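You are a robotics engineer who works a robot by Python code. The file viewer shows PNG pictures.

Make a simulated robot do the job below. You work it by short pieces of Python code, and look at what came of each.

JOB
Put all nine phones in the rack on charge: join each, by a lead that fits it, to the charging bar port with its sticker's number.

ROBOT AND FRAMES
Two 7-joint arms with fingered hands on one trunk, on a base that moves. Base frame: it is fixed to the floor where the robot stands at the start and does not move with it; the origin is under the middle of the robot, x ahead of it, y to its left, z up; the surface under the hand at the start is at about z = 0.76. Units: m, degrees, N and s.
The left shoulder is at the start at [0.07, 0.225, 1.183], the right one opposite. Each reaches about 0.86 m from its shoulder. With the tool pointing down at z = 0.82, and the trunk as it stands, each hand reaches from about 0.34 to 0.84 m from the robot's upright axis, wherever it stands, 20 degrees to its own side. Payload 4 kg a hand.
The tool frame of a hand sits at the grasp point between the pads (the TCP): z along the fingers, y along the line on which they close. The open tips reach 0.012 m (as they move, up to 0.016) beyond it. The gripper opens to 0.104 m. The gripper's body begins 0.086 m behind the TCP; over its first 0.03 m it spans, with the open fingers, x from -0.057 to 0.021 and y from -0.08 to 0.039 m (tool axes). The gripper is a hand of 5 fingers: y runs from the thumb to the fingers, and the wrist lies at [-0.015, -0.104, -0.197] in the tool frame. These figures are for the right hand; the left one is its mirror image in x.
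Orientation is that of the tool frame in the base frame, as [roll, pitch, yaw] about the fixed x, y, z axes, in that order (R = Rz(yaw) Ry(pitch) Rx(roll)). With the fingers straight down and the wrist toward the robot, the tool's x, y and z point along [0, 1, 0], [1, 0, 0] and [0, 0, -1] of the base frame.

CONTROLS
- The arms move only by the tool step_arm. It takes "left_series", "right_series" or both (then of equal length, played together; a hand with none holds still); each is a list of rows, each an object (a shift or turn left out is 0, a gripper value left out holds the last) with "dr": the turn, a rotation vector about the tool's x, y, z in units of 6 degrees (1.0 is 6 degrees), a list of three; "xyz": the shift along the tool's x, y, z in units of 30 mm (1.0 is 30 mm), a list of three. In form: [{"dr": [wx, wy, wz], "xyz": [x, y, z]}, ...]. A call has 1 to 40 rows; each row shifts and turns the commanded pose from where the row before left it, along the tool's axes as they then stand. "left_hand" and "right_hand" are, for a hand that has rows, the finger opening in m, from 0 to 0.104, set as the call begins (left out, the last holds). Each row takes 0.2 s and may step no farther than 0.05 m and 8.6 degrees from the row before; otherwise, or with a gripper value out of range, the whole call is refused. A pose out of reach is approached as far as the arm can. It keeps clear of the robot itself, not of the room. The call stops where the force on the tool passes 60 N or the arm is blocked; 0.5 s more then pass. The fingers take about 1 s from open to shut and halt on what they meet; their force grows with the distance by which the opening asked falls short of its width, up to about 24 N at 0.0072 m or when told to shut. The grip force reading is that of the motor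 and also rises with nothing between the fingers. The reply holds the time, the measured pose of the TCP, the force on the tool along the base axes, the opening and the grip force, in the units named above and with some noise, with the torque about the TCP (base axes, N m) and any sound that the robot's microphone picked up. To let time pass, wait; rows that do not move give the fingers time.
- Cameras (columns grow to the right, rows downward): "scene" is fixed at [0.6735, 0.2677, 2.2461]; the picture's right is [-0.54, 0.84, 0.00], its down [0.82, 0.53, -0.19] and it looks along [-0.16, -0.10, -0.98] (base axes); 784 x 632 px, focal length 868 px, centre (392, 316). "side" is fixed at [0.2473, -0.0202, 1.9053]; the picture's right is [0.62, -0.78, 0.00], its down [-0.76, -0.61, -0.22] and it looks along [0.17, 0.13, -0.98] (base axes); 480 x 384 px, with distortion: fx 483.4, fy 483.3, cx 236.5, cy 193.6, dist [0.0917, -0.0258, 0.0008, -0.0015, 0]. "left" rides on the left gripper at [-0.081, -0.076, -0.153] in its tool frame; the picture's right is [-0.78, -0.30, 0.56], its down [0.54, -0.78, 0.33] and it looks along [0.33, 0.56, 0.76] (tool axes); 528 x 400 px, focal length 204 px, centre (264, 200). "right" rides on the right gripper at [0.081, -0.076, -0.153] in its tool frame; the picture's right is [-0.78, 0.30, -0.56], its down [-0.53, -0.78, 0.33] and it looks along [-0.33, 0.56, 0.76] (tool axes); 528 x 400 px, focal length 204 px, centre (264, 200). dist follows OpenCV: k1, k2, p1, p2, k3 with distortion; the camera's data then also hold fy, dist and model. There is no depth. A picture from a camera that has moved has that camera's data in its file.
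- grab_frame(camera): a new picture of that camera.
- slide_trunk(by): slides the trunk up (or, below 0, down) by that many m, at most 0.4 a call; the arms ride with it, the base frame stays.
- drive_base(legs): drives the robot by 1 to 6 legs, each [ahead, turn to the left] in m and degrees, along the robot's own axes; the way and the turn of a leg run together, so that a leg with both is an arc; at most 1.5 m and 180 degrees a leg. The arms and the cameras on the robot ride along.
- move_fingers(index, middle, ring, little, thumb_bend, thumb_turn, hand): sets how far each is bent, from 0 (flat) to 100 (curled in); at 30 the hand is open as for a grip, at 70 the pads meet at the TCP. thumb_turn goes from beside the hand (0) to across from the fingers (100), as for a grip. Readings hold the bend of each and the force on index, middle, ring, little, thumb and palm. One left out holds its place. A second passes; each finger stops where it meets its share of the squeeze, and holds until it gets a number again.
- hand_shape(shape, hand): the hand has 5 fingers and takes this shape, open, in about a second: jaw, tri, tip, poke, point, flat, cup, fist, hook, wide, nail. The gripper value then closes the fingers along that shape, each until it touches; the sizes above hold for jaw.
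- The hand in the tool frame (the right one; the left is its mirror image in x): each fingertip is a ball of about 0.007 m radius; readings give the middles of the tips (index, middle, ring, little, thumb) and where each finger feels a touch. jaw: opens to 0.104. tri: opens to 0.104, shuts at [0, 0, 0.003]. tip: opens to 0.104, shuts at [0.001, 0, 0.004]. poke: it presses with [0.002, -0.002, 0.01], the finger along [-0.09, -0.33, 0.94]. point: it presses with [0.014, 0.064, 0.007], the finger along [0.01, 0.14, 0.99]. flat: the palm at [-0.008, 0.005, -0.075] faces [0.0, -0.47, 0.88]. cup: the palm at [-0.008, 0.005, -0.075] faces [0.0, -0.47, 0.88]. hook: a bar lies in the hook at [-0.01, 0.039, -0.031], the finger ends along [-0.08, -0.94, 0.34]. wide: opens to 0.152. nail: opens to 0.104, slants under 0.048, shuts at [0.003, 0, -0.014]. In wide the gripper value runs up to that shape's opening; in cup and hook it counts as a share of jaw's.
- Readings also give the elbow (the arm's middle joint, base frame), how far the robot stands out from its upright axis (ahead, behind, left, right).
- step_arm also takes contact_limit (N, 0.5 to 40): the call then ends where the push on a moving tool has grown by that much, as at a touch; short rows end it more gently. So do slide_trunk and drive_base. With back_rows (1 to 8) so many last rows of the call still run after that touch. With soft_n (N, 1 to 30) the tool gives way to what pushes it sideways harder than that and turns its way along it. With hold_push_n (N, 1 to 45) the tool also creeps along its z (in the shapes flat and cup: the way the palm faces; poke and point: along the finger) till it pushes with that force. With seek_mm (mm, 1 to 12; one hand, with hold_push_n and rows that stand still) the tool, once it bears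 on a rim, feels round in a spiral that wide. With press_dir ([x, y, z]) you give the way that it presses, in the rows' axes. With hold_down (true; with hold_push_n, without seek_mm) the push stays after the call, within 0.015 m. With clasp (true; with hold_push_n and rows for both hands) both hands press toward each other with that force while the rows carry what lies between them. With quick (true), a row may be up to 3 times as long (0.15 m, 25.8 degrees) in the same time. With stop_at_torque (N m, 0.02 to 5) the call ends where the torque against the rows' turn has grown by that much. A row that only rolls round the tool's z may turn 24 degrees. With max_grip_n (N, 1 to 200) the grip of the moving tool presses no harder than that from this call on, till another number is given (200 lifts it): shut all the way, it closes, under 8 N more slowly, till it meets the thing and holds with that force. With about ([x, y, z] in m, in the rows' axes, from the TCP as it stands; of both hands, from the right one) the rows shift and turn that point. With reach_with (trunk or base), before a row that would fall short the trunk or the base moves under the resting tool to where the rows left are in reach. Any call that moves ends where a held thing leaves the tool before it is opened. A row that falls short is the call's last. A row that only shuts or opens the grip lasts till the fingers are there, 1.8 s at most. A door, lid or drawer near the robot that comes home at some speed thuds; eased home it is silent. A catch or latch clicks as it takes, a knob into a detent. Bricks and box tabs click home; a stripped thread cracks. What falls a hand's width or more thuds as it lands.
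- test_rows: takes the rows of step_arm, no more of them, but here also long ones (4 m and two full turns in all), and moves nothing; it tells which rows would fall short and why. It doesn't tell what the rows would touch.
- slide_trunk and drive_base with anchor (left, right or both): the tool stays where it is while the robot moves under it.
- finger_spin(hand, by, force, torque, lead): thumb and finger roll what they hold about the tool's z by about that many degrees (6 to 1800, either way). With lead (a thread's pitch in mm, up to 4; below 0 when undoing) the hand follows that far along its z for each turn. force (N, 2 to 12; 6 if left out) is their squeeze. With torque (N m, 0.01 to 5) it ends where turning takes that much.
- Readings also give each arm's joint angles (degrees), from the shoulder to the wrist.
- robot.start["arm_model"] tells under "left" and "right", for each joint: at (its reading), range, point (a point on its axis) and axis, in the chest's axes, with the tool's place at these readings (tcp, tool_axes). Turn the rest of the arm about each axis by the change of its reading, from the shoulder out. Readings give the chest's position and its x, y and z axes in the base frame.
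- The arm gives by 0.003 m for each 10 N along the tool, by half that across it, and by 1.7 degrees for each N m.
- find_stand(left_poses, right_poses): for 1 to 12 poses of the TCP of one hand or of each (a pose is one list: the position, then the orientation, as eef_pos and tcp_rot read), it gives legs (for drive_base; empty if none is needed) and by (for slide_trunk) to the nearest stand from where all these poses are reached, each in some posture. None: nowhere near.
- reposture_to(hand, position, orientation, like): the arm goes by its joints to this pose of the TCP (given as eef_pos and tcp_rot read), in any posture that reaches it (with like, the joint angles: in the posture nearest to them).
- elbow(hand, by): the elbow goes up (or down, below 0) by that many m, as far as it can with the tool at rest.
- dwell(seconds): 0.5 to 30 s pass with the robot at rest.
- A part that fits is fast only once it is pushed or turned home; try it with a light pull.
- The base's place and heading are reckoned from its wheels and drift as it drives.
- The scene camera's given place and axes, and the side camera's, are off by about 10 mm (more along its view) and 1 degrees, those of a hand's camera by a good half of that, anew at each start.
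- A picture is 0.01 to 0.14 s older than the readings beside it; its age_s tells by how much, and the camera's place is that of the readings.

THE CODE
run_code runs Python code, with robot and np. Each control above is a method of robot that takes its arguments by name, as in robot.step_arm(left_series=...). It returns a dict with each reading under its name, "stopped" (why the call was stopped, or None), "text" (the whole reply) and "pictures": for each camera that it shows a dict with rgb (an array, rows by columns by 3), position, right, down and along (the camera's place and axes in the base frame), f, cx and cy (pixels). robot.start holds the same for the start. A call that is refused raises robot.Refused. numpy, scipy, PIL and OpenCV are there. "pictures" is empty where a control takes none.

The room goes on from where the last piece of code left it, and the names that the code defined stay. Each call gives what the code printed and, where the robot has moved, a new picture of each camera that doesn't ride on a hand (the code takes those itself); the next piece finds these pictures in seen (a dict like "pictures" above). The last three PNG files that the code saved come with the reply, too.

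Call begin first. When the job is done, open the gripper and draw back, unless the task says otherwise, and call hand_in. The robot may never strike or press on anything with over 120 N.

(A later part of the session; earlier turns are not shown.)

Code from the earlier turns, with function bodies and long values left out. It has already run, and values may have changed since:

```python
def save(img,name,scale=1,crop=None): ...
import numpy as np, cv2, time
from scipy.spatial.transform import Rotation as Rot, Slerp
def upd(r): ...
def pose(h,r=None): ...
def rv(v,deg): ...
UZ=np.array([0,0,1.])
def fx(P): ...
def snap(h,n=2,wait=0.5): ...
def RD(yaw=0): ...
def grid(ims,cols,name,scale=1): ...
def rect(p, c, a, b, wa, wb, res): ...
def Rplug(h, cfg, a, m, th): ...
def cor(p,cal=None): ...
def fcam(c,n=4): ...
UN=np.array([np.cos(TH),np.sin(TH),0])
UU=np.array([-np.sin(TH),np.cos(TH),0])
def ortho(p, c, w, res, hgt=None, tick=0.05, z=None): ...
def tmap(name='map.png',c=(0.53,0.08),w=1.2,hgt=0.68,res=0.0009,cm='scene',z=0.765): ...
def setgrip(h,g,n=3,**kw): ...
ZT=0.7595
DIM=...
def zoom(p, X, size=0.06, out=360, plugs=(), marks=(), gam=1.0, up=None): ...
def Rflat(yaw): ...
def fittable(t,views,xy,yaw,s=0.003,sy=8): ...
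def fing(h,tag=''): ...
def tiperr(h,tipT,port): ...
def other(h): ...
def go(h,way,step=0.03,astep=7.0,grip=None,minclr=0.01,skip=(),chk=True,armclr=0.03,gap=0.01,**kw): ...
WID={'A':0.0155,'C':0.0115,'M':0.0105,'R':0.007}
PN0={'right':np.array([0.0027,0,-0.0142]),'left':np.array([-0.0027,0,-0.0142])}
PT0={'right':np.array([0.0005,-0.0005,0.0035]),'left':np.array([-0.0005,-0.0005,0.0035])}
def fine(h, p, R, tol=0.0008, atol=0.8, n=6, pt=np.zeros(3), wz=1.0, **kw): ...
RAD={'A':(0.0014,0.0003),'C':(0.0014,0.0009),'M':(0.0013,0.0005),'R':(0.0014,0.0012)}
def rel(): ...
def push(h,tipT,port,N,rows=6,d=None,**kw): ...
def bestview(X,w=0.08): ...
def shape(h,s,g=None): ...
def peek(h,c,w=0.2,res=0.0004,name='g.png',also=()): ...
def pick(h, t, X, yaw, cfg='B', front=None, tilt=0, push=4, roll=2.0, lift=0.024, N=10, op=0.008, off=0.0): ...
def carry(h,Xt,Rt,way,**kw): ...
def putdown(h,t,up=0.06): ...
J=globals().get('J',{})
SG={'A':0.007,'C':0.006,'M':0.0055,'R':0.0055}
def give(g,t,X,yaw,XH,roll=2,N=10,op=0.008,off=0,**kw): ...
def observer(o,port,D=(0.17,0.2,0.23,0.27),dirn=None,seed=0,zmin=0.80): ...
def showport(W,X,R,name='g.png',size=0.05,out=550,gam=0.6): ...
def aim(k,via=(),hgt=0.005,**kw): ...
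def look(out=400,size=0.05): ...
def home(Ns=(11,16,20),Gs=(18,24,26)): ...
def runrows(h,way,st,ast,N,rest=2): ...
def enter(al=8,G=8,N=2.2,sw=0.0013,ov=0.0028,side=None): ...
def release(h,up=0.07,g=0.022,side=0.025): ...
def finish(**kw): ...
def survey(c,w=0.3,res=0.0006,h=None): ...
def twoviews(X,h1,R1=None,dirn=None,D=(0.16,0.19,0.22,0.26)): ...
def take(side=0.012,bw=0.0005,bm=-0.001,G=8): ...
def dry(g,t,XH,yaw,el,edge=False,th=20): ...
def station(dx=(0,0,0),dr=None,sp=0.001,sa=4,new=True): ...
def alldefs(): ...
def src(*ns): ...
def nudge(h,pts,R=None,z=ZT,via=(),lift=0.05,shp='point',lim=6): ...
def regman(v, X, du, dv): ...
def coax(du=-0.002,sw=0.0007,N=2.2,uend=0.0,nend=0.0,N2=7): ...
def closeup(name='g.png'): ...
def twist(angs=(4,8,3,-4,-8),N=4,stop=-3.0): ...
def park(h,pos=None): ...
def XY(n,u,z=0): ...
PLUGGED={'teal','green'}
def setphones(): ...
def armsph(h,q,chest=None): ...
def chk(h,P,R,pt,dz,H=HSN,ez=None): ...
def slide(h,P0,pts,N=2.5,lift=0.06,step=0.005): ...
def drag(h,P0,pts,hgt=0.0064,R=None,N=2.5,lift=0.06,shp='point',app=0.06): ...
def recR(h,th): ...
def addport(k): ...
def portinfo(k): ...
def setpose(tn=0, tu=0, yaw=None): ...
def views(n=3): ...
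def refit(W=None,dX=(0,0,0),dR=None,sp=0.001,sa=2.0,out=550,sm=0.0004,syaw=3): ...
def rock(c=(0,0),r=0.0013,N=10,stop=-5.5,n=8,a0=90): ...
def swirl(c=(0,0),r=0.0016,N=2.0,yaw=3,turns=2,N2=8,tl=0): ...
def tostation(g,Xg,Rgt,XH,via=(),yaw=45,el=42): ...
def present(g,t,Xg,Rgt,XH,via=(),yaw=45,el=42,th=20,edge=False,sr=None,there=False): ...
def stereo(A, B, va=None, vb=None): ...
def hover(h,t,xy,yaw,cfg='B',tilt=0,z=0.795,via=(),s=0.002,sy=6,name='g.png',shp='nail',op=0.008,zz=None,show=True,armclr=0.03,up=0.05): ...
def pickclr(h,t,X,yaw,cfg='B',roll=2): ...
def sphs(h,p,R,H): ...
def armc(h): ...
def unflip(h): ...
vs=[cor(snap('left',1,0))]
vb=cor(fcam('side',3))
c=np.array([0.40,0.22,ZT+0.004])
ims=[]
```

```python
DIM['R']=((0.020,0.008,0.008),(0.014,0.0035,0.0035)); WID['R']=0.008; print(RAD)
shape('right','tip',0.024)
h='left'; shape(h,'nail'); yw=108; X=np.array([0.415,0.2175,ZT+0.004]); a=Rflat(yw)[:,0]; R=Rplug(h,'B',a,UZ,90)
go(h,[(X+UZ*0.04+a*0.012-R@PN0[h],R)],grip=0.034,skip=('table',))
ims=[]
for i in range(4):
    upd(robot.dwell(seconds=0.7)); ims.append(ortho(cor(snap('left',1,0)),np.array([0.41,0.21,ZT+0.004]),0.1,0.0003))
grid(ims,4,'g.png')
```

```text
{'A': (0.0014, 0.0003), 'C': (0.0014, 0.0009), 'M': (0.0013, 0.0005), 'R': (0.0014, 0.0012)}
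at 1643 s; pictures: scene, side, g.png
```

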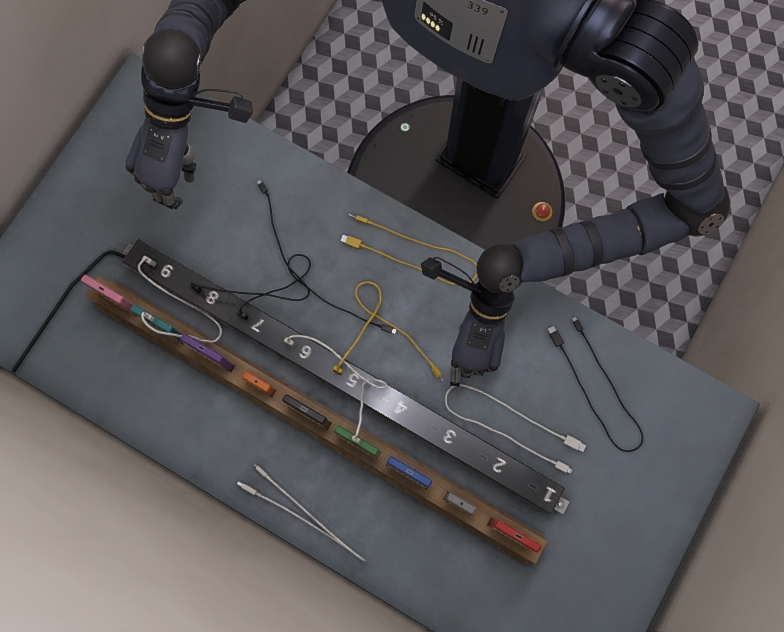

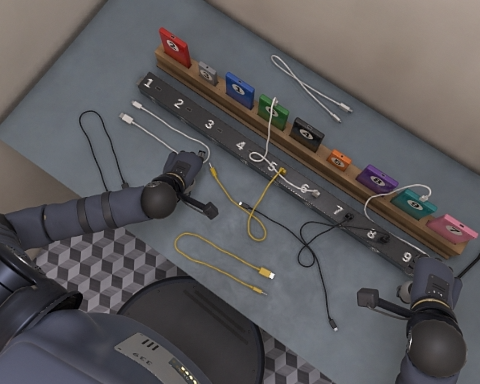

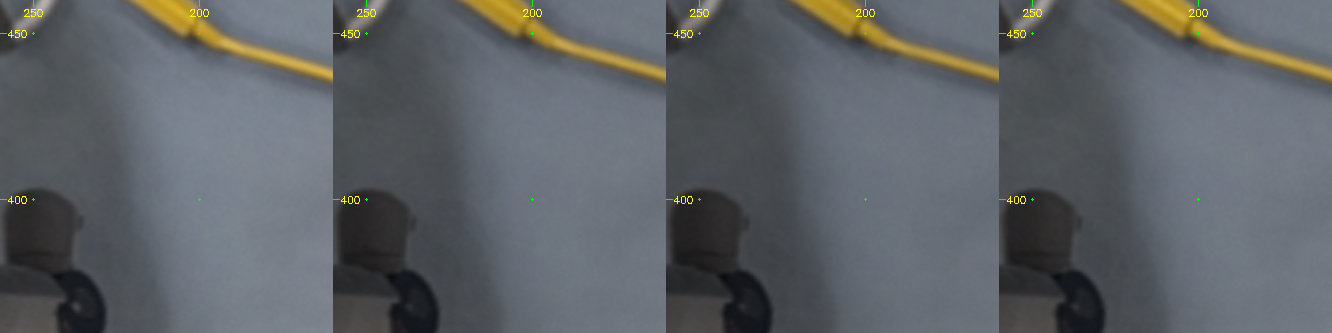

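```python
s='''
def findR(v,c,w=0.16,res=0.0004):
    c=np.array([c[0],c[1],ZT+0.004]); a=np.array([0,-1.,0]); b=np.array([-1.,0,0]); im=rect(v,c,a,b,w,w,res).astype(float)
    m=((im[...,0]-im[...,2]>45)&(im[...,1]-im[...,2]>30)).astype(np.uint8); D=cv2.distanceTransform(m,cv2.DIST_L2,5); k=(D>0.0029/res).astype(np.uint8)
    n,L,S,C=cv2.connectedComponentsWithStats(k)
    if n<2: return None
    i=1+np.argmax(S[1:,4]); P=np.argwhere(L==i)[:,::-1].astype(float); mu=P.mean(0); e=np.linalg.svd(P-mu)[2][0]
    def cnt(s):
        q=np.round(mu+e*s*np.arange(0.013,0.02,0.001)[:,None]/res).astype(int).clip(0,len(m)-1); return m[q[:,1],q[:,0]].sum()
    if cnt(1)>cnt(-1): e=-e
    X=c+a*(mu[0]-(len(m)-1)/2)*res+b*(mu[1]-(len(m)-1)/2)*res; d=a*e[0]+b*e[1]
    return X,np.degrees(np.arctan2(d[1],d[0]))
'''
open('lib58.py','w').write(s); exec(s)
h='left'; X,yw=findR(cor(snap(h,1,0)),(0.45,0.21)); print(X,yw,pickclr(h,'R',X,yw))
for i in range(4):
    a=Rflat(yw)[:,0]; R=Rplug(h,'B',a,UZ,90)
    go(h,[(X+UZ*0.036+a*0.012-R@PN0[h],R)],grip=0.024,skip=('table',),minclr=0.003)
    v=cor(snap(h,1,0)); X1,y1=findR(v,X); print(X1,y1); dX=np.linalg.norm(X1-X); X,yw=X1,y1
    if dX<0.003: break
X,yw=fittable('R',[v],X[:2],yw,0.001,3); print(X,yw,pickclr(h,'R',X,yw))
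grid([zoom(v,X,0.07,400,[('R',X,Rflat(yw))],up=[1,0,0],gam=0.7),ortho(v,X,0.16,0.0004)],2,'g0.png')
if dX<0.003 and pickclr(h,'R',X,yw)[0][0]>0.002:
    Xg,Rgt=pick(h,'R',X,yw,front=SG['R'],op=0.014,N=9); XH=(0.45,0.10,0.96)
    tostation(h,Xg,Rgt,XH); present(h,'R',Xg,Rgt,XH,there=True)
```

```text
[0.4444 0.2157 0.7635] 62.92999569913721 ((0.0214, 'bar', 2), (0.1459, 'table', 11))
[0.4436 0.2125 0.7635] 60.25152903088594
[0.4434 0.2136 0.7635] 62.49370820006844
[0.4432 0.2136 0.7635] 63.13581135276316 ((0.0227, 'bar', 2), (0.1458, 'table', 11))
down: along -0.4 across -0.4 tip heights [8.5 8. ] [0.5, 0.0, 0.0, 0.1, 3.5, 0.0]
shut: heights [8.3 9.2] 0.0001 [4.4, 0.0, 0.1, 0.1, 3.2, 0.0] None
lift None 0.0001 [0.0, 0.0, 0.2, 0.0, 0.0, 0.0]
Traceback (most recent call last):
  File "code194", line 24, in <module>
    Xg,Rgt=pick(h,'R',X,yw,front=SG['R'],op=0.014,N=9); XH=(0.45,0.10,0.96)
           ~~~~^^^^^^^^^^^^^^^^^^^^^^^^^^^^^^^^^^^^^^^
RuntimeError: not held
at 1660 s; pictures: scene, side, g0.png
```

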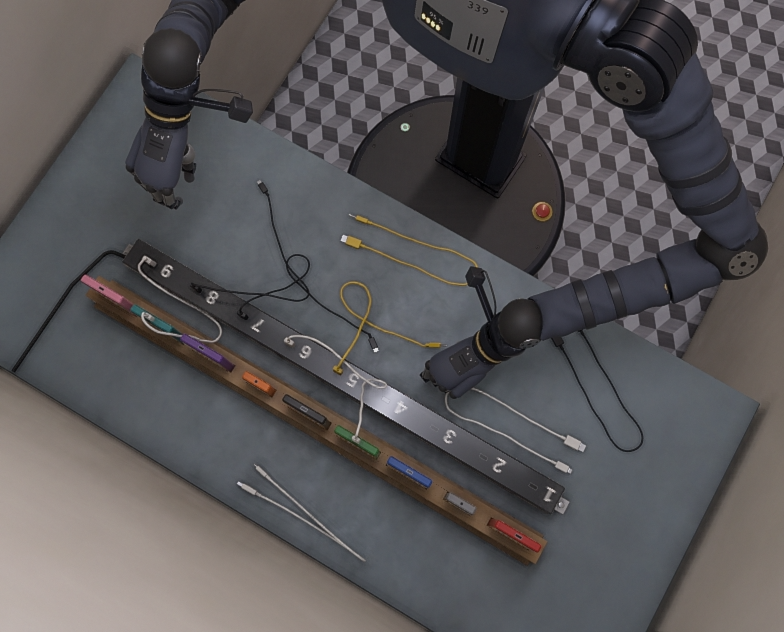

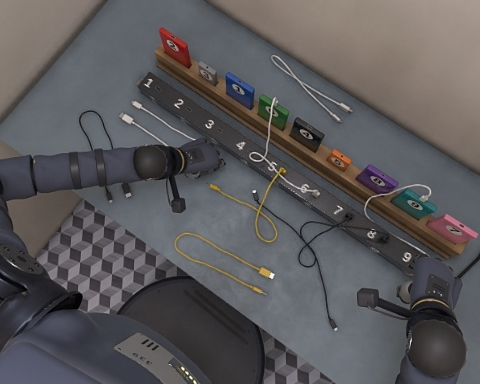

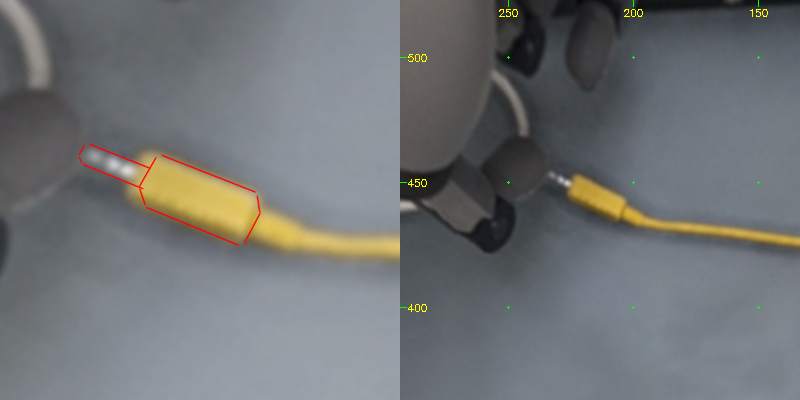

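```python
go(h,[(np.array([0.44,0.225,0.83]),pose(h)[1]),(np.array([0.42,0.21,0.84]),RD(10))],grip=0.03,skip=('table',))
ims=[]
for i in range(8):
    upd(robot.dwell(seconds=1.0)); v=cor(snap('left',1,0)); ims.append(ortho(v,np.array([0.42,0.17,ZT+0.004]),0.16,0.0005)); f=findR(v,(0.42,0.18)); print(f and (f[0].round(4),round(f[1])))
grid(ims,4,'g.png')
```

```text
(array([0.42  , 0.1961, 0.7635]), 101)
(array([0.4201, 0.1963, 0.7635]), 101)
(array([0.4199, 0.1962, 0.7635]), 102)
(array([0.4199, 0.1964, 0.7635]), 102)
(array([0.42  , 0.1963, 0.7635]), 102)
(array([0.4199, 0.1964, 0.7635]), 102)
(array([0.42  , 0.1963, 0.7635]), 102)
(array([0.4199, 0.1964, 0.7635]), 102)
at 1671 s; pictures: scene, side, g.png
```

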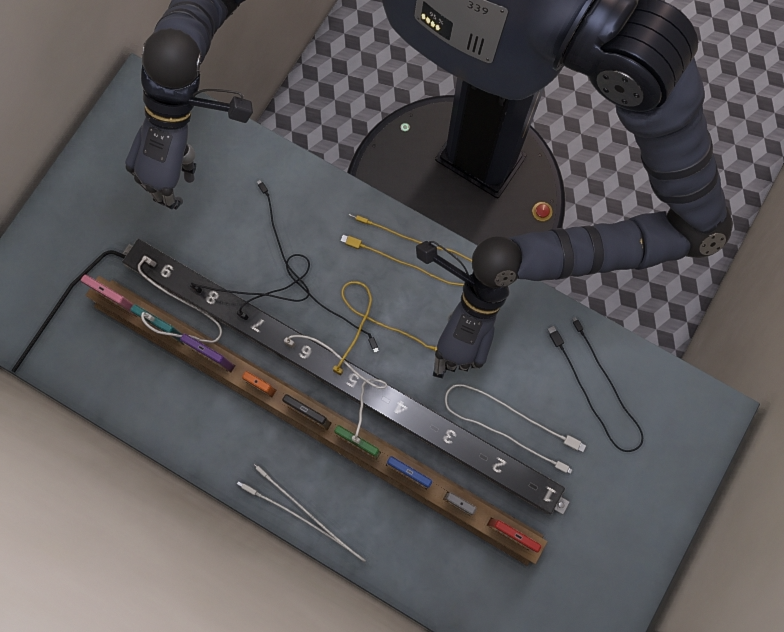

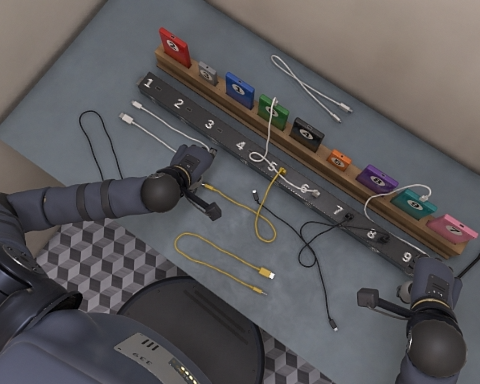

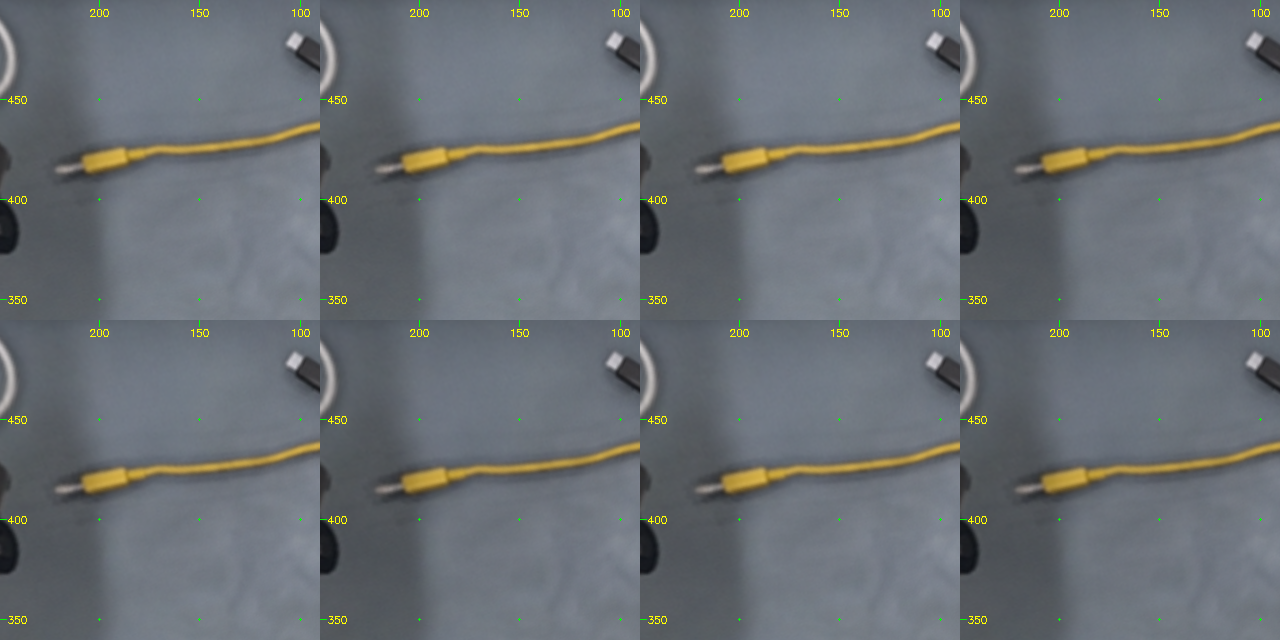

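```python
X,yw=hover('left','R',(0.420,0.1963),102,name='g0.png',s=0.001,sy=3,up=0.02,op=0.01)
Xg,Rgt=pick(h,'R',X,yw,front=0.006,op=0.010,N=9); XH=(0.45,0.10,0.96)
tostation(h,Xg,Rgt,XH); present(h,'R',Xg,Rgt,XH,there=True,th=15)
```

```text
plug [0.4203 0.1962 0.7635] 101.4 q [-1.2, 36.1, -36.5, 115.0, -4.1, -70.4, 60.8] elbow [0.0776, 0.4091, 0.9924] pick clearance ((0.0443, 'bar', 2), (0.1458, 'table', 11))
down: along -0.5 across 0.7 tip heights [8.1 7.8] [0.3, 0.0, 0.0, 0.0, 3.8, 0.0]
shut: heights [6.2 6.8] 0.0056 [8.8, 0.0, 0.0, 0.0, 6.2, 0.1] None
lift None 0.004 [6.8, 0.0, 0.0, 0.0, 6.9, 0.0]
 t 1686.3 gap 0.0039 ff [7.6, 0.1, 0.1, 0.0, 7.4, 0.0] F [0.1, -0.2, 0.9] tips [-0.0047, 0.0064, -0.0133] [-0.0032, -0.0114, -0.0163] touch [[-0.0047, 0.0021, -0.0134], None, None, None, [-0.0031, -0.006, -0.0148]] pos [0.4481, 0.0952, 0.9473] stop None []
fit shift [ 0.2 -0.5  0.3] [ 0.6  0.6 -0.3] receiver sees it off by [ 0.2  0.5 -0.4]
at 1686 s; pictures: scene, side, g0.png, g.png
```

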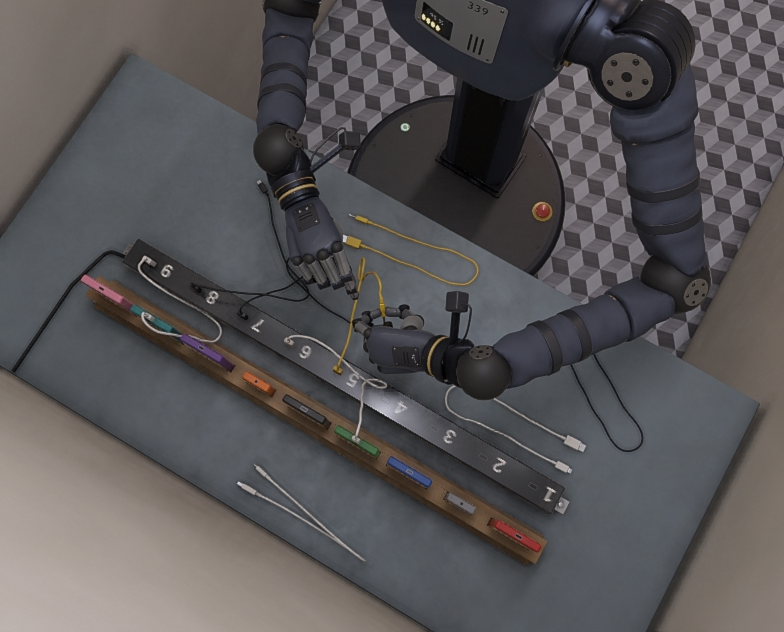

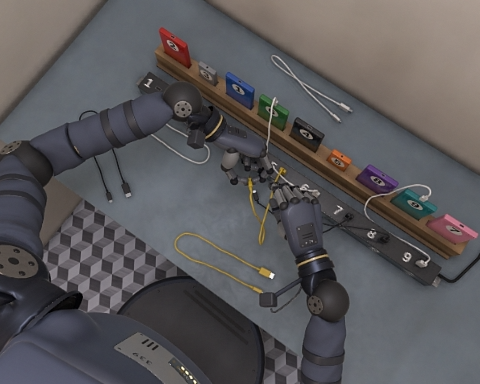

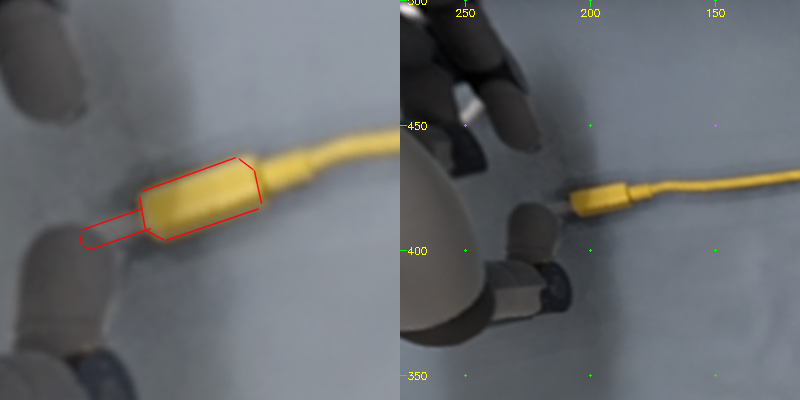

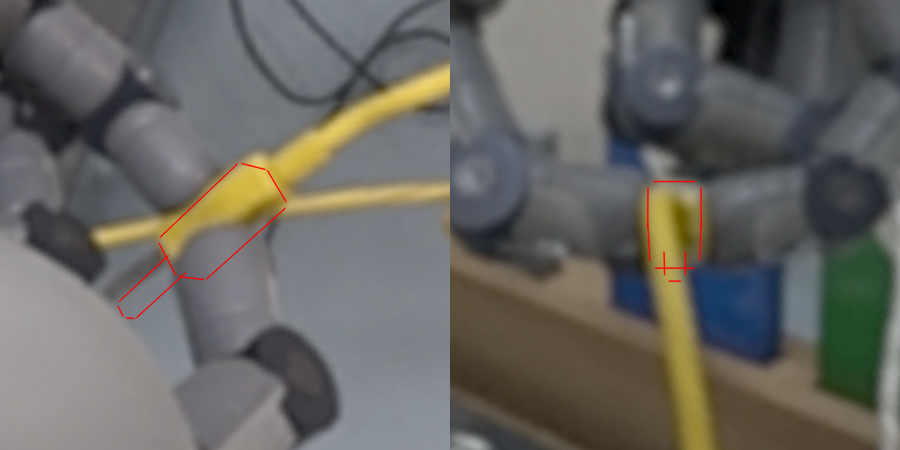

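```python
J['sr']=0.0145; take(bm=-0.0003,bw=0.0)
```

```text
receiver off (a,w,m) [ 0.4 -0.4  0.2] [0.1, 0.0, 0.0, 0.0, 0.0, 0.0]
shut t 1691.7 gap 0.0 ff [10.5, 0.1, 0.1, 0.2, 11.3, 0.1] F [-1.5, -1.0, 1.8] tips [0.0016, 0.0077, 0.005] [0.0003, -0.0115, 0.0039] touch [[0.001, 0.0034, 0.0057], None, None, None, [-0.0002, -0.0058, 0.0029]] pos [0.4463, 0.0948, 0.9664] stop None []
t 1696.6 touch-ball idx [-1.3 -4.8  0.1] th [1.6 5.6 0.3] centres apart 18.6 mid touch [ 0.6 -1.2  4.6] N 10.4
centre-pinch (a,w,m) [3.7 0.3 0.4]
at 1697 s; pictures: scene, side, g0.png
```

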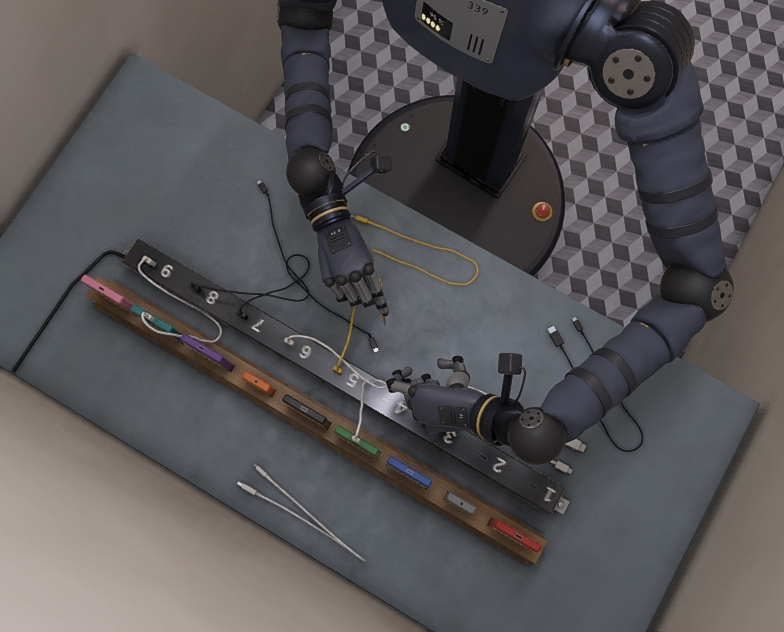

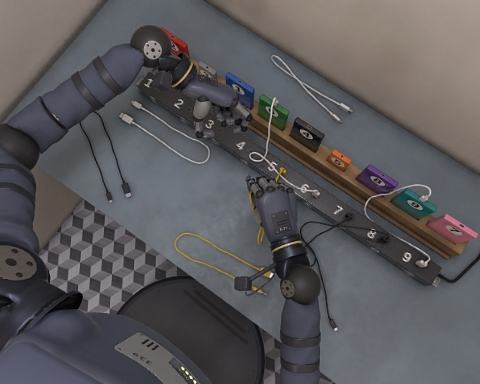

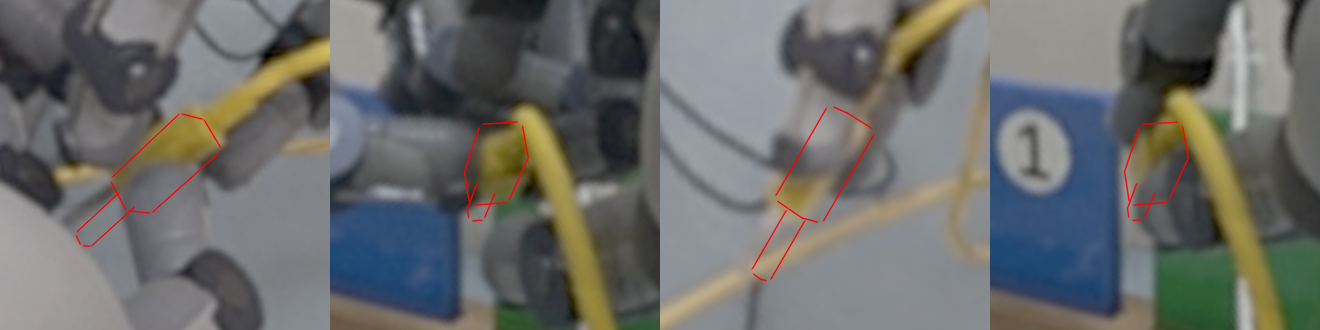

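```python
park('left',(0.45,0.36,1.03))
aim('orange',via=[(0.54,0.03,0.97),(0.635,-0.013,0.96)],hgt=0.006,zmin=0.875)
```

```text
elbow [0.3027, -0.2841, 1.0424]
reg [array([0.6, 0.8, 0.2]), array([-0.9,  0.6, -0.4])]
t 1715.2 touch-ball idx [-0.2 -2.2 -0.3] th [-0.1  4.8  0.9] centres apart 15.2 mid touch [-0.2 -1.1  4.7] N 9.8
tilt n 0.3 u 0.3 yaw -1.3 tip err [-0.2 -0.7  6.8] centre-pinch (a,w,m) [3.4 0.6 0.4]
fit moved [-0.1 -0.3 -0. ] [ 1.1 -0.1 -0. ] tips [0.0013 0.005  0.0054] [-0.0014 -0.0098  0.0033] 9.8
at 1715 s; pictures: scene, side, g.png
```

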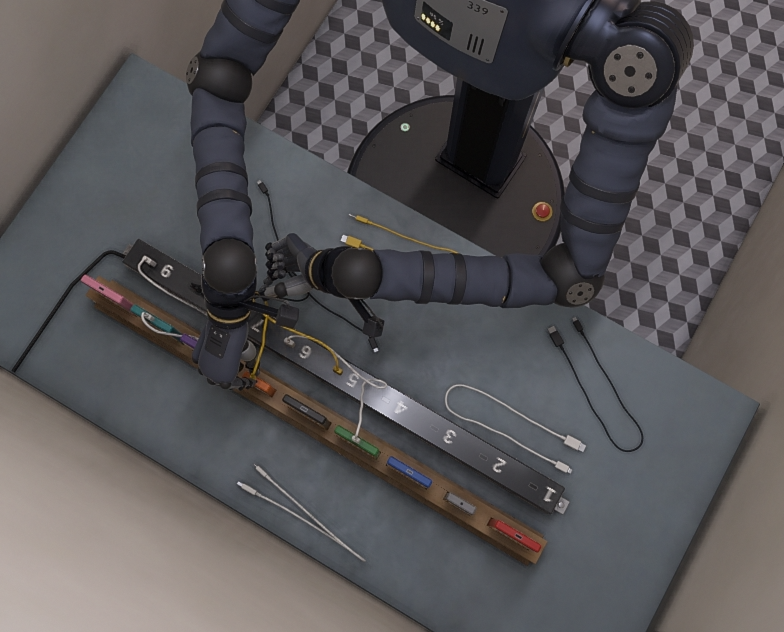

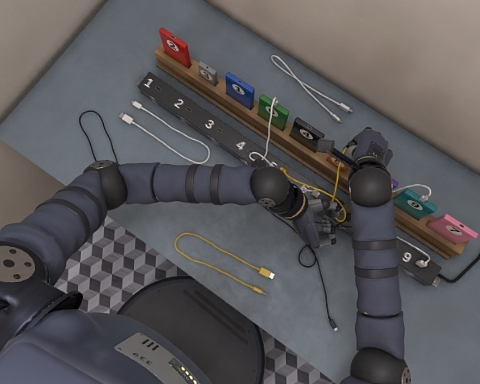

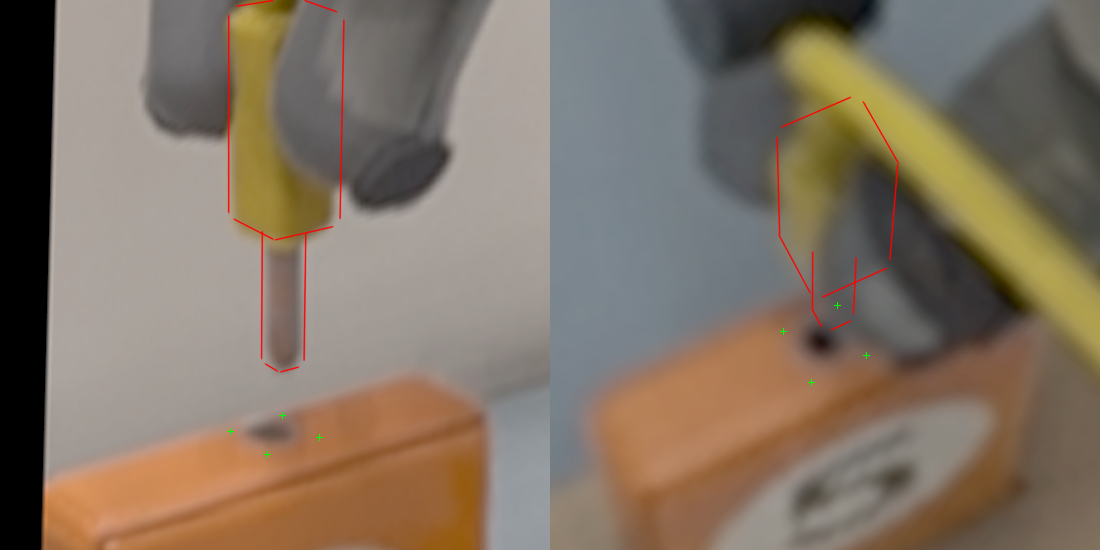

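```python
s='''
def pin(c=(0,0),N=2.0):
    h,port,tipT,Rt=J['rec'],J['port'],J['tipT'],J['Rt']; p,R=pose(h); a=(R@Rt)[:,0]; w=np.cross(a,-UZ); R0=Rot.from_rotvec(w).as_matrix()@R; T=port+UN*c[0]+UU*c[1]
    fine(h,T+UZ*0.002,R0,0.0005,1.0,pt=tipT,wz=0.25,n=8); print('over',tiperr(h,tipT,port))
    for i in range(4):
        r,Fm=runrows(h,[pose(h)],1,1,N,5); e=tiperr(h,tipT,port); print('down',e,Fm)
        if Fm[2]>N*0.6 or e[2]<-4: break
    closeup(); return e[2]
'''
open('lib59.py','w').write(s); exec(s)
pin((0,0.00035))
```

```text
over [0.5 0.6 3.2]
down [ 0.1  0.9 -2.6] [ 0.3 -0.1  0.1]
down [-1.   0.4 -3.5] [-0.1  0.4  1.4]
at 1722 s; pictures: scene, side, g.png
```

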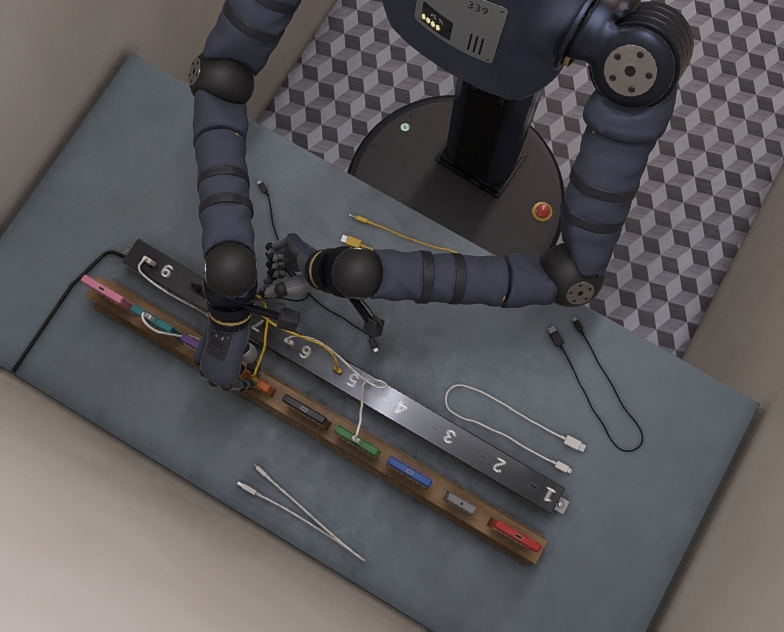

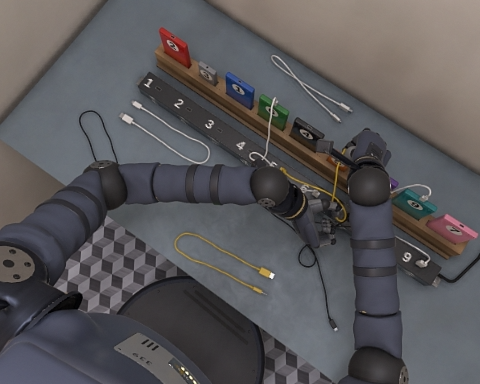

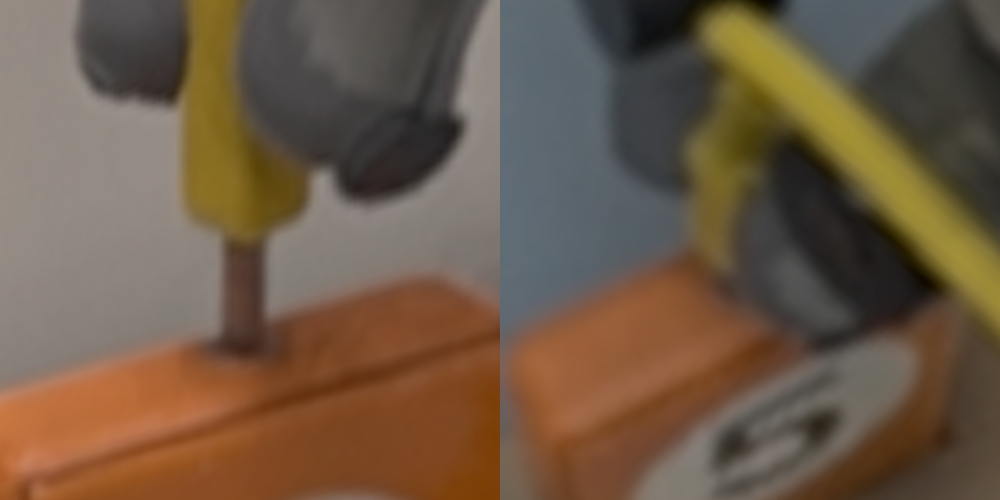

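```python
h='right'; ok=False
for N,G in ((5,10),(8,11),(11,13)):
    e=tiperr(h,J['tipT'],J['port'])
    r=push(h,J['tipT'],J['port'],N,7,max_grip_n=G); print(r[h+'_fingertips'][0],r[h+'_fingertips'][4])
    if r.get('heard') or r['stopped']: ok='snap' in str(r.get('heard')); break
closeup()
```

```text
push 5 err [-0.2 -0.  -4.8] F(n,u,z) [-1.1 -0.2  2.8] ff [17.8, 0.0, 0.1, 0.1, 16.1, 0.0] heard None 
[0.0021, 0.0003, 0.003] [-0.0111, -0.0083, 0.0024]
push 8 err [-1.1  2.9 -7.1] F(n,u,z) [0.5 1.3 6.4] ff [18.7, 0.1, 0.0, 0.0, 16.1, 0.1] heard None 
[0.0031, -0.0016, 0.0019] [-0.0126, -0.0043, 0.001]
push 11 err [  0.7   2.8 -16. ] F(n,u,z) [1.1 3.1 7.2] ff [13.0, 0.1, 0.0, 0.0, 4.7, 0.1] heard None 
[0.0049, -0.0159, -0.0042] [-0.0098, 0.0038, -0.0014]
at 1728 s; pictures: scene, side, g.png
```

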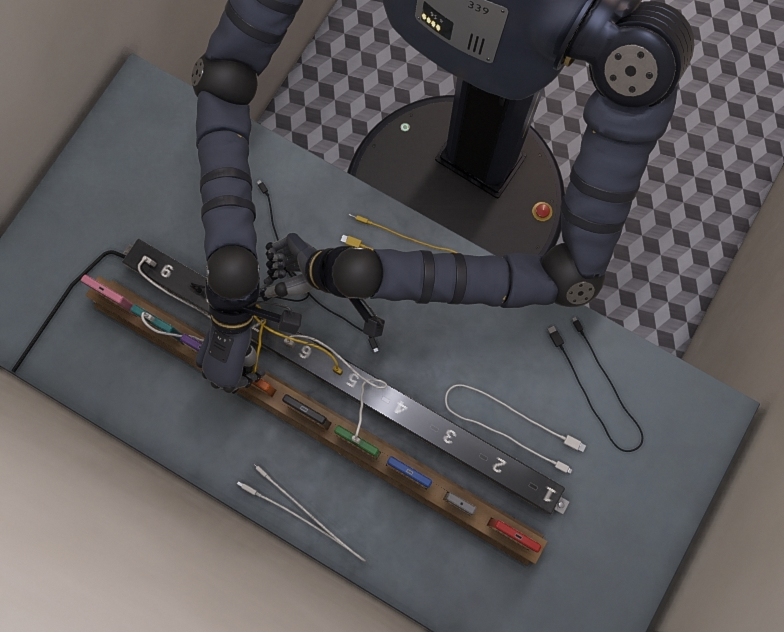

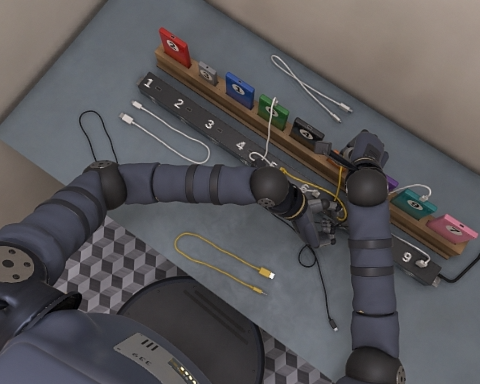

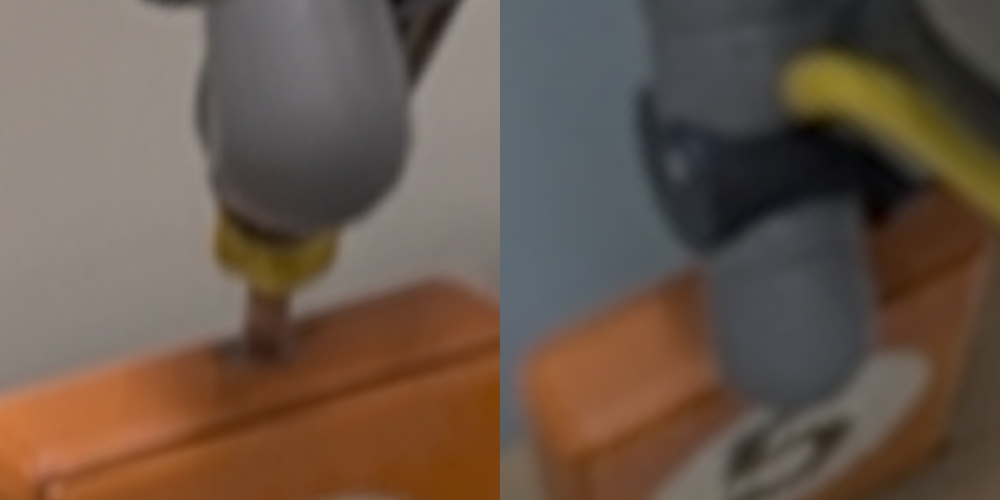

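```python
r,Fm=runrows(h,[pose(h)],1,1,1.0,8); print(tiperr(h,J['tipT'],J['port']),Fm)
r=setgrip(h,0.02,6); fing(h)
closeup()
```

```text
[ -1.1   1.3 -15.3] [1.8 2.1 2.2]
 t 1731.8 gap 0.0171 ff [0.0, 0.1, 0.0, 0.0, 0.0, 0.0] F [-0.4, 0.1, -0.3] tips [-0.0006, 0.0167, 0.0041] [-0.0008, -0.0173, 0.0042] touch None pos [0.6396, -0.0147, 0.8968] stop None []
at 1733 s; pictures: scene, side, g.png
```

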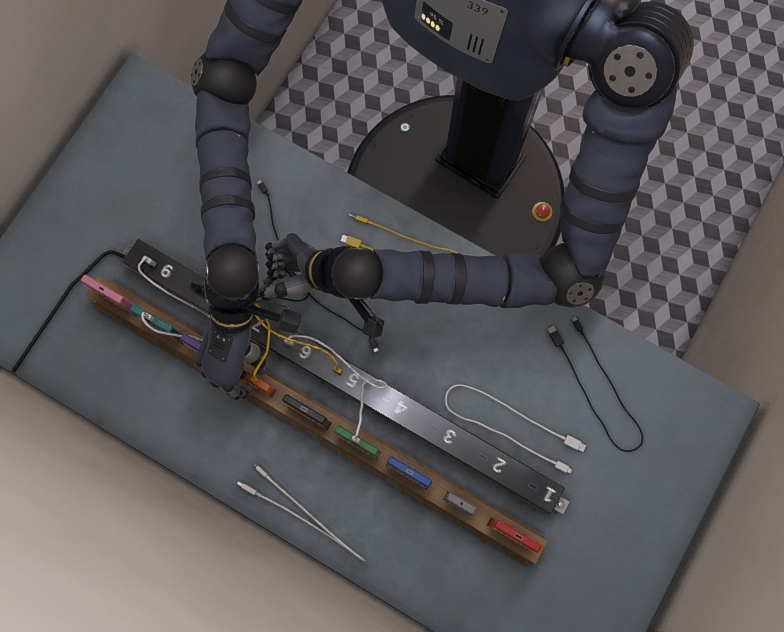

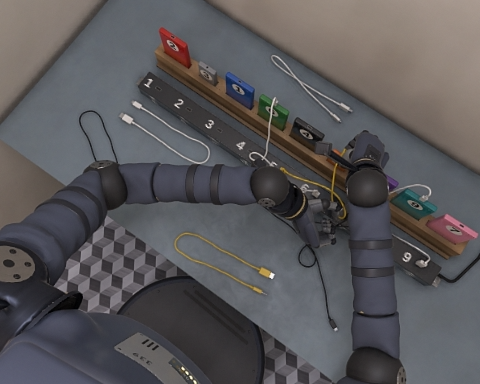

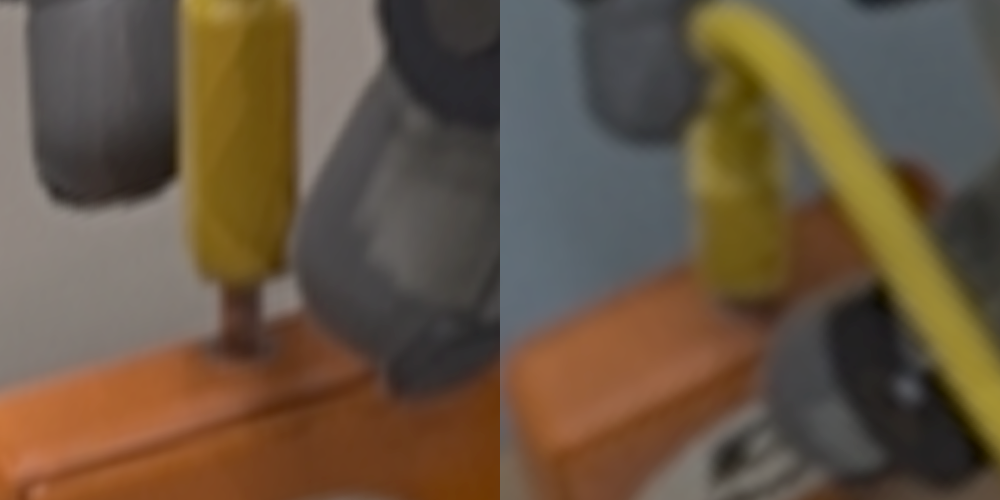

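```python
s='''
def press(h,N,rows=6,d=(0,0,0)):
    p,R=pose(h); r,Fm=runrows(h,[(p+np.array(d),R)],0.0007,1,N,rows); T=np.array(r[h+'_fingertips'])
    print('press',N,'pinch',((fx(pose(h)[0]+pose(h)[1]@PT0[h])-fx(J['port']))[0]*1000).round(1),'F',Fm,'ff',r[h+'_finger forces'][0],r[h+'_finger forces'][4],'dx',round((T[0,0]-T[4,0])*1000,1),'dy',round((T[0,1]-T[4,1])*1000,1),'heard',r.get('heard'),r['stopped'] or ''); return r
'''
open('lib60.py','w').write(s); exec(s)
p,R=pose(h); R1=rv(UZ,-18)@R; P=J['port']+UZ*0.0195+UN*0.0009-UU*0.0003
go(h,(P-R1@PT0[h],R1),step=0.003,astep=3,minclr=0.002,skip=('orange',),gap=0.005); fine(h,P,R1,0.0007,1.2,pt=PT0[h],n=5)
r=setgrip(h,0.004,6,max_grip_n=8); fing(h)
r=press(h,5,5); closeup()
```

```text
t 1742.8 gap 0.0067 ff [6.7, 0.0, 0.0, 0.0, 6.7, 0.0] F [-0.3, -0.6, 0.3] tips [0.0005, 0.0077, 0.0037] [-0.0001, -0.0102, 0.0015] touch [[0.0009, 0.0031, 0.0043], None, None, None, [-0.001, -0.0041, 0.0035]] pos [0.6413, -0.0137, 0.904] stop None []
press 5 pinch [ 1.6  0.1 17. ] F [-0.3 -0.5  3.8] ff 7.5 7.5 dx 0.6 dy 17.9 heard None
at 1745 s; pictures: scene, side, g.png
```

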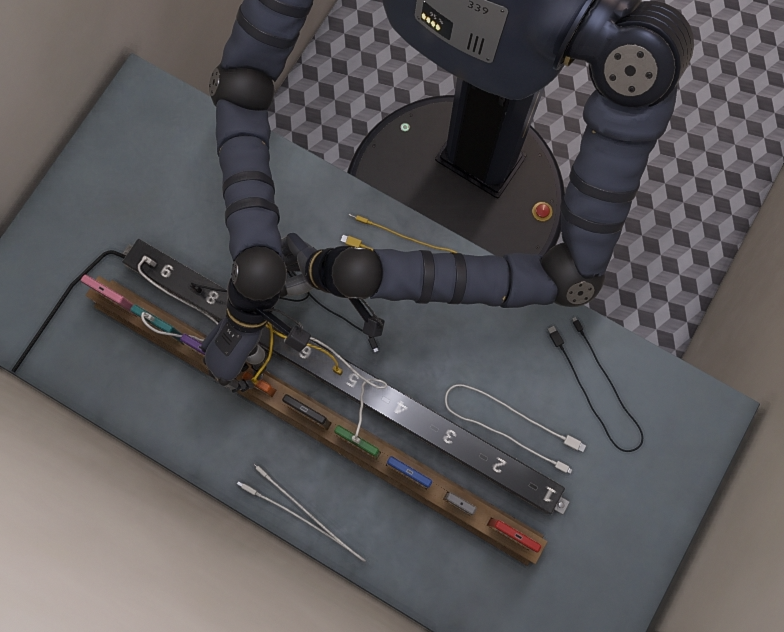

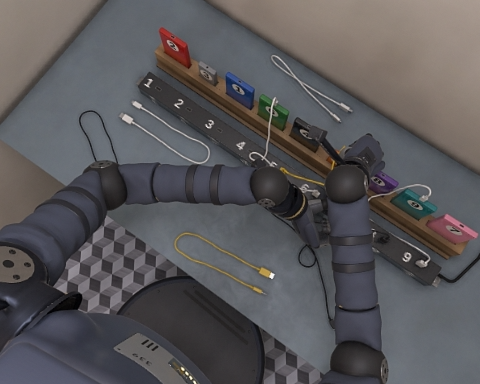

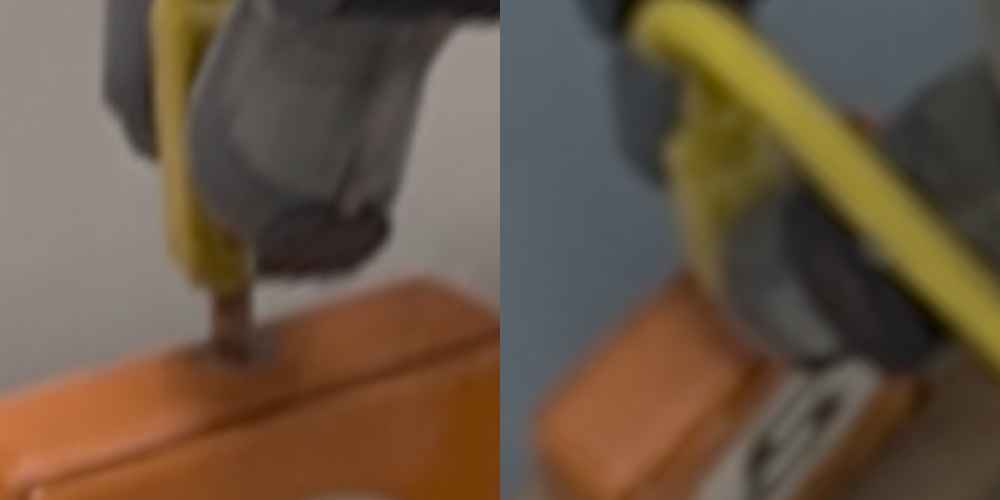

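```python
r=press(h,5,3,-UN*0.0010-UU*0.0008)
for N in (8,10,12):
    r=press(h,N,7); T=np.array(r[h+'_fingertips']); z=(pose(h)[0]+pose(h)[1]@PT0[h]-J['port'])[2]
    if r.get('heard') or r['stopped'] or abs(T[0,0]-T[4,0])>0.007 or z<0.0085: break
closeup()
```

```text
press 5 pinch [-0.  -0.1 18.2] F [ 0.2 -0.3  4.4] ff 7.8 7.1 dx 0.6 dy 17.9 heard None 
press 8 pinch [ 0.3 -0.8 16.1] F [ 0.4 -0.3  6.8] ff 8.4 7.8 dx 0.6 dy 17.9 heard None 
press 10 pinch [ 1.2 -1.  12.5] F [ 0.1 -0.7  8.6] ff 8.3 8.1 dx 0.6 dy 17.9 heard None 
press 12 pinch [ 1.4 -0.3  8.8] F [-0.1 -0.9  9.5] ff 8.5 9.0 dx -0.2 dy 17.7 heard snap
at 1752 s; pictures: scene, side, g.png
```

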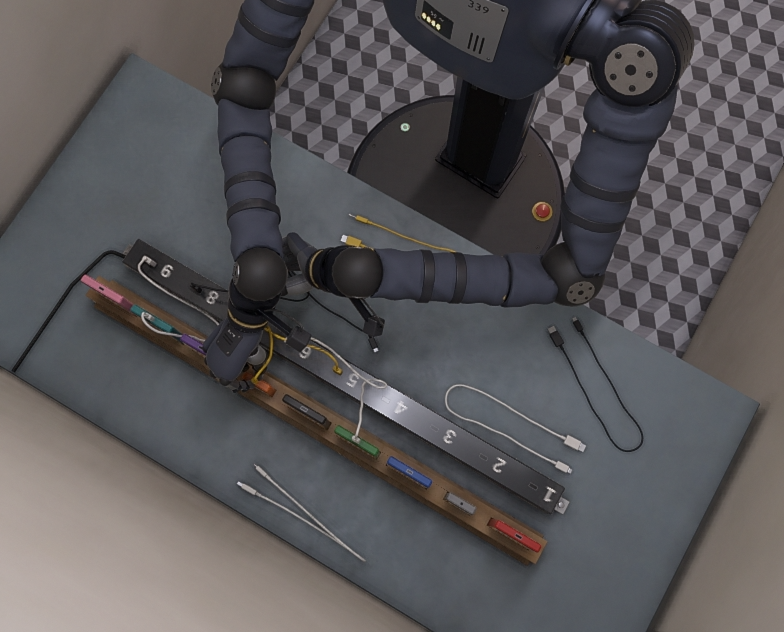

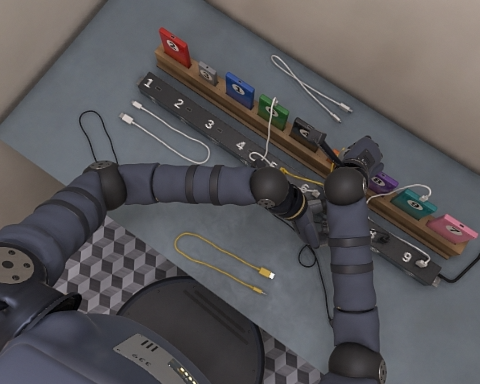

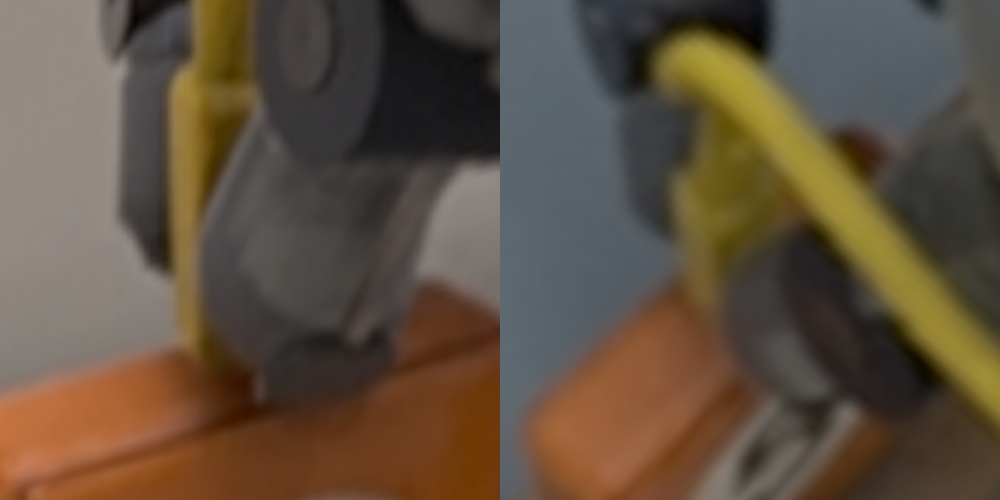

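```python
s='''
def release(h,up=0.07,g=0.022,side=0.025,low=False):
    s=-1 if h=='right' else 1
    r=setgrip(h,g,4); p,R=pose(h); way=[(0.012,0.7),(0.035,1.2),(up,1.4)] if not low else [(0.018,0.3),(0.035,0.9),(up,1.4)]
    r=go(h,[(p+UZ*a+UU*s*side*b,R) for a,b in way],minclr=None,step=0.005,gap=None,armclr=None,contact_limit=4); print('released',r['stopped'],r[h+'_ft_force'],r[h+'_finger forces'],r.get('heard'))
def finish(**kw):
    rec=J['rec']; release(rec,**kw); v=cor(snap(other(rec),2,0)); J['last']=zoom(v,J['port']+UZ*0.02,0.09,400,gam=0.7)
    if isinstance(J['k'],int): addport(J['k'])
    else: PLUGGED.add(J['k']); setphones()
    park(other(rec)); unflip(other(rec)); park(rec)
'''
open('lib61.py','w').write(s); exec(s)
press(h,2,4)
finish(low=True); save(J.pop('last'),'g1.png'); tmap()
```

```text
press 2 pinch [ 0.5 -1.2  9.8] F [ 0.1 -0.3  5.2] ff 7.6 7.3 dx 1.7 dy 17.9 heard None 
released None [0.0, 0.3, -1.1] [0.0, 0.0, 0.0, 0.1, 0.1, 0.0] None
at 1771 s; pictures: scene, side, g1.png, map.png
```

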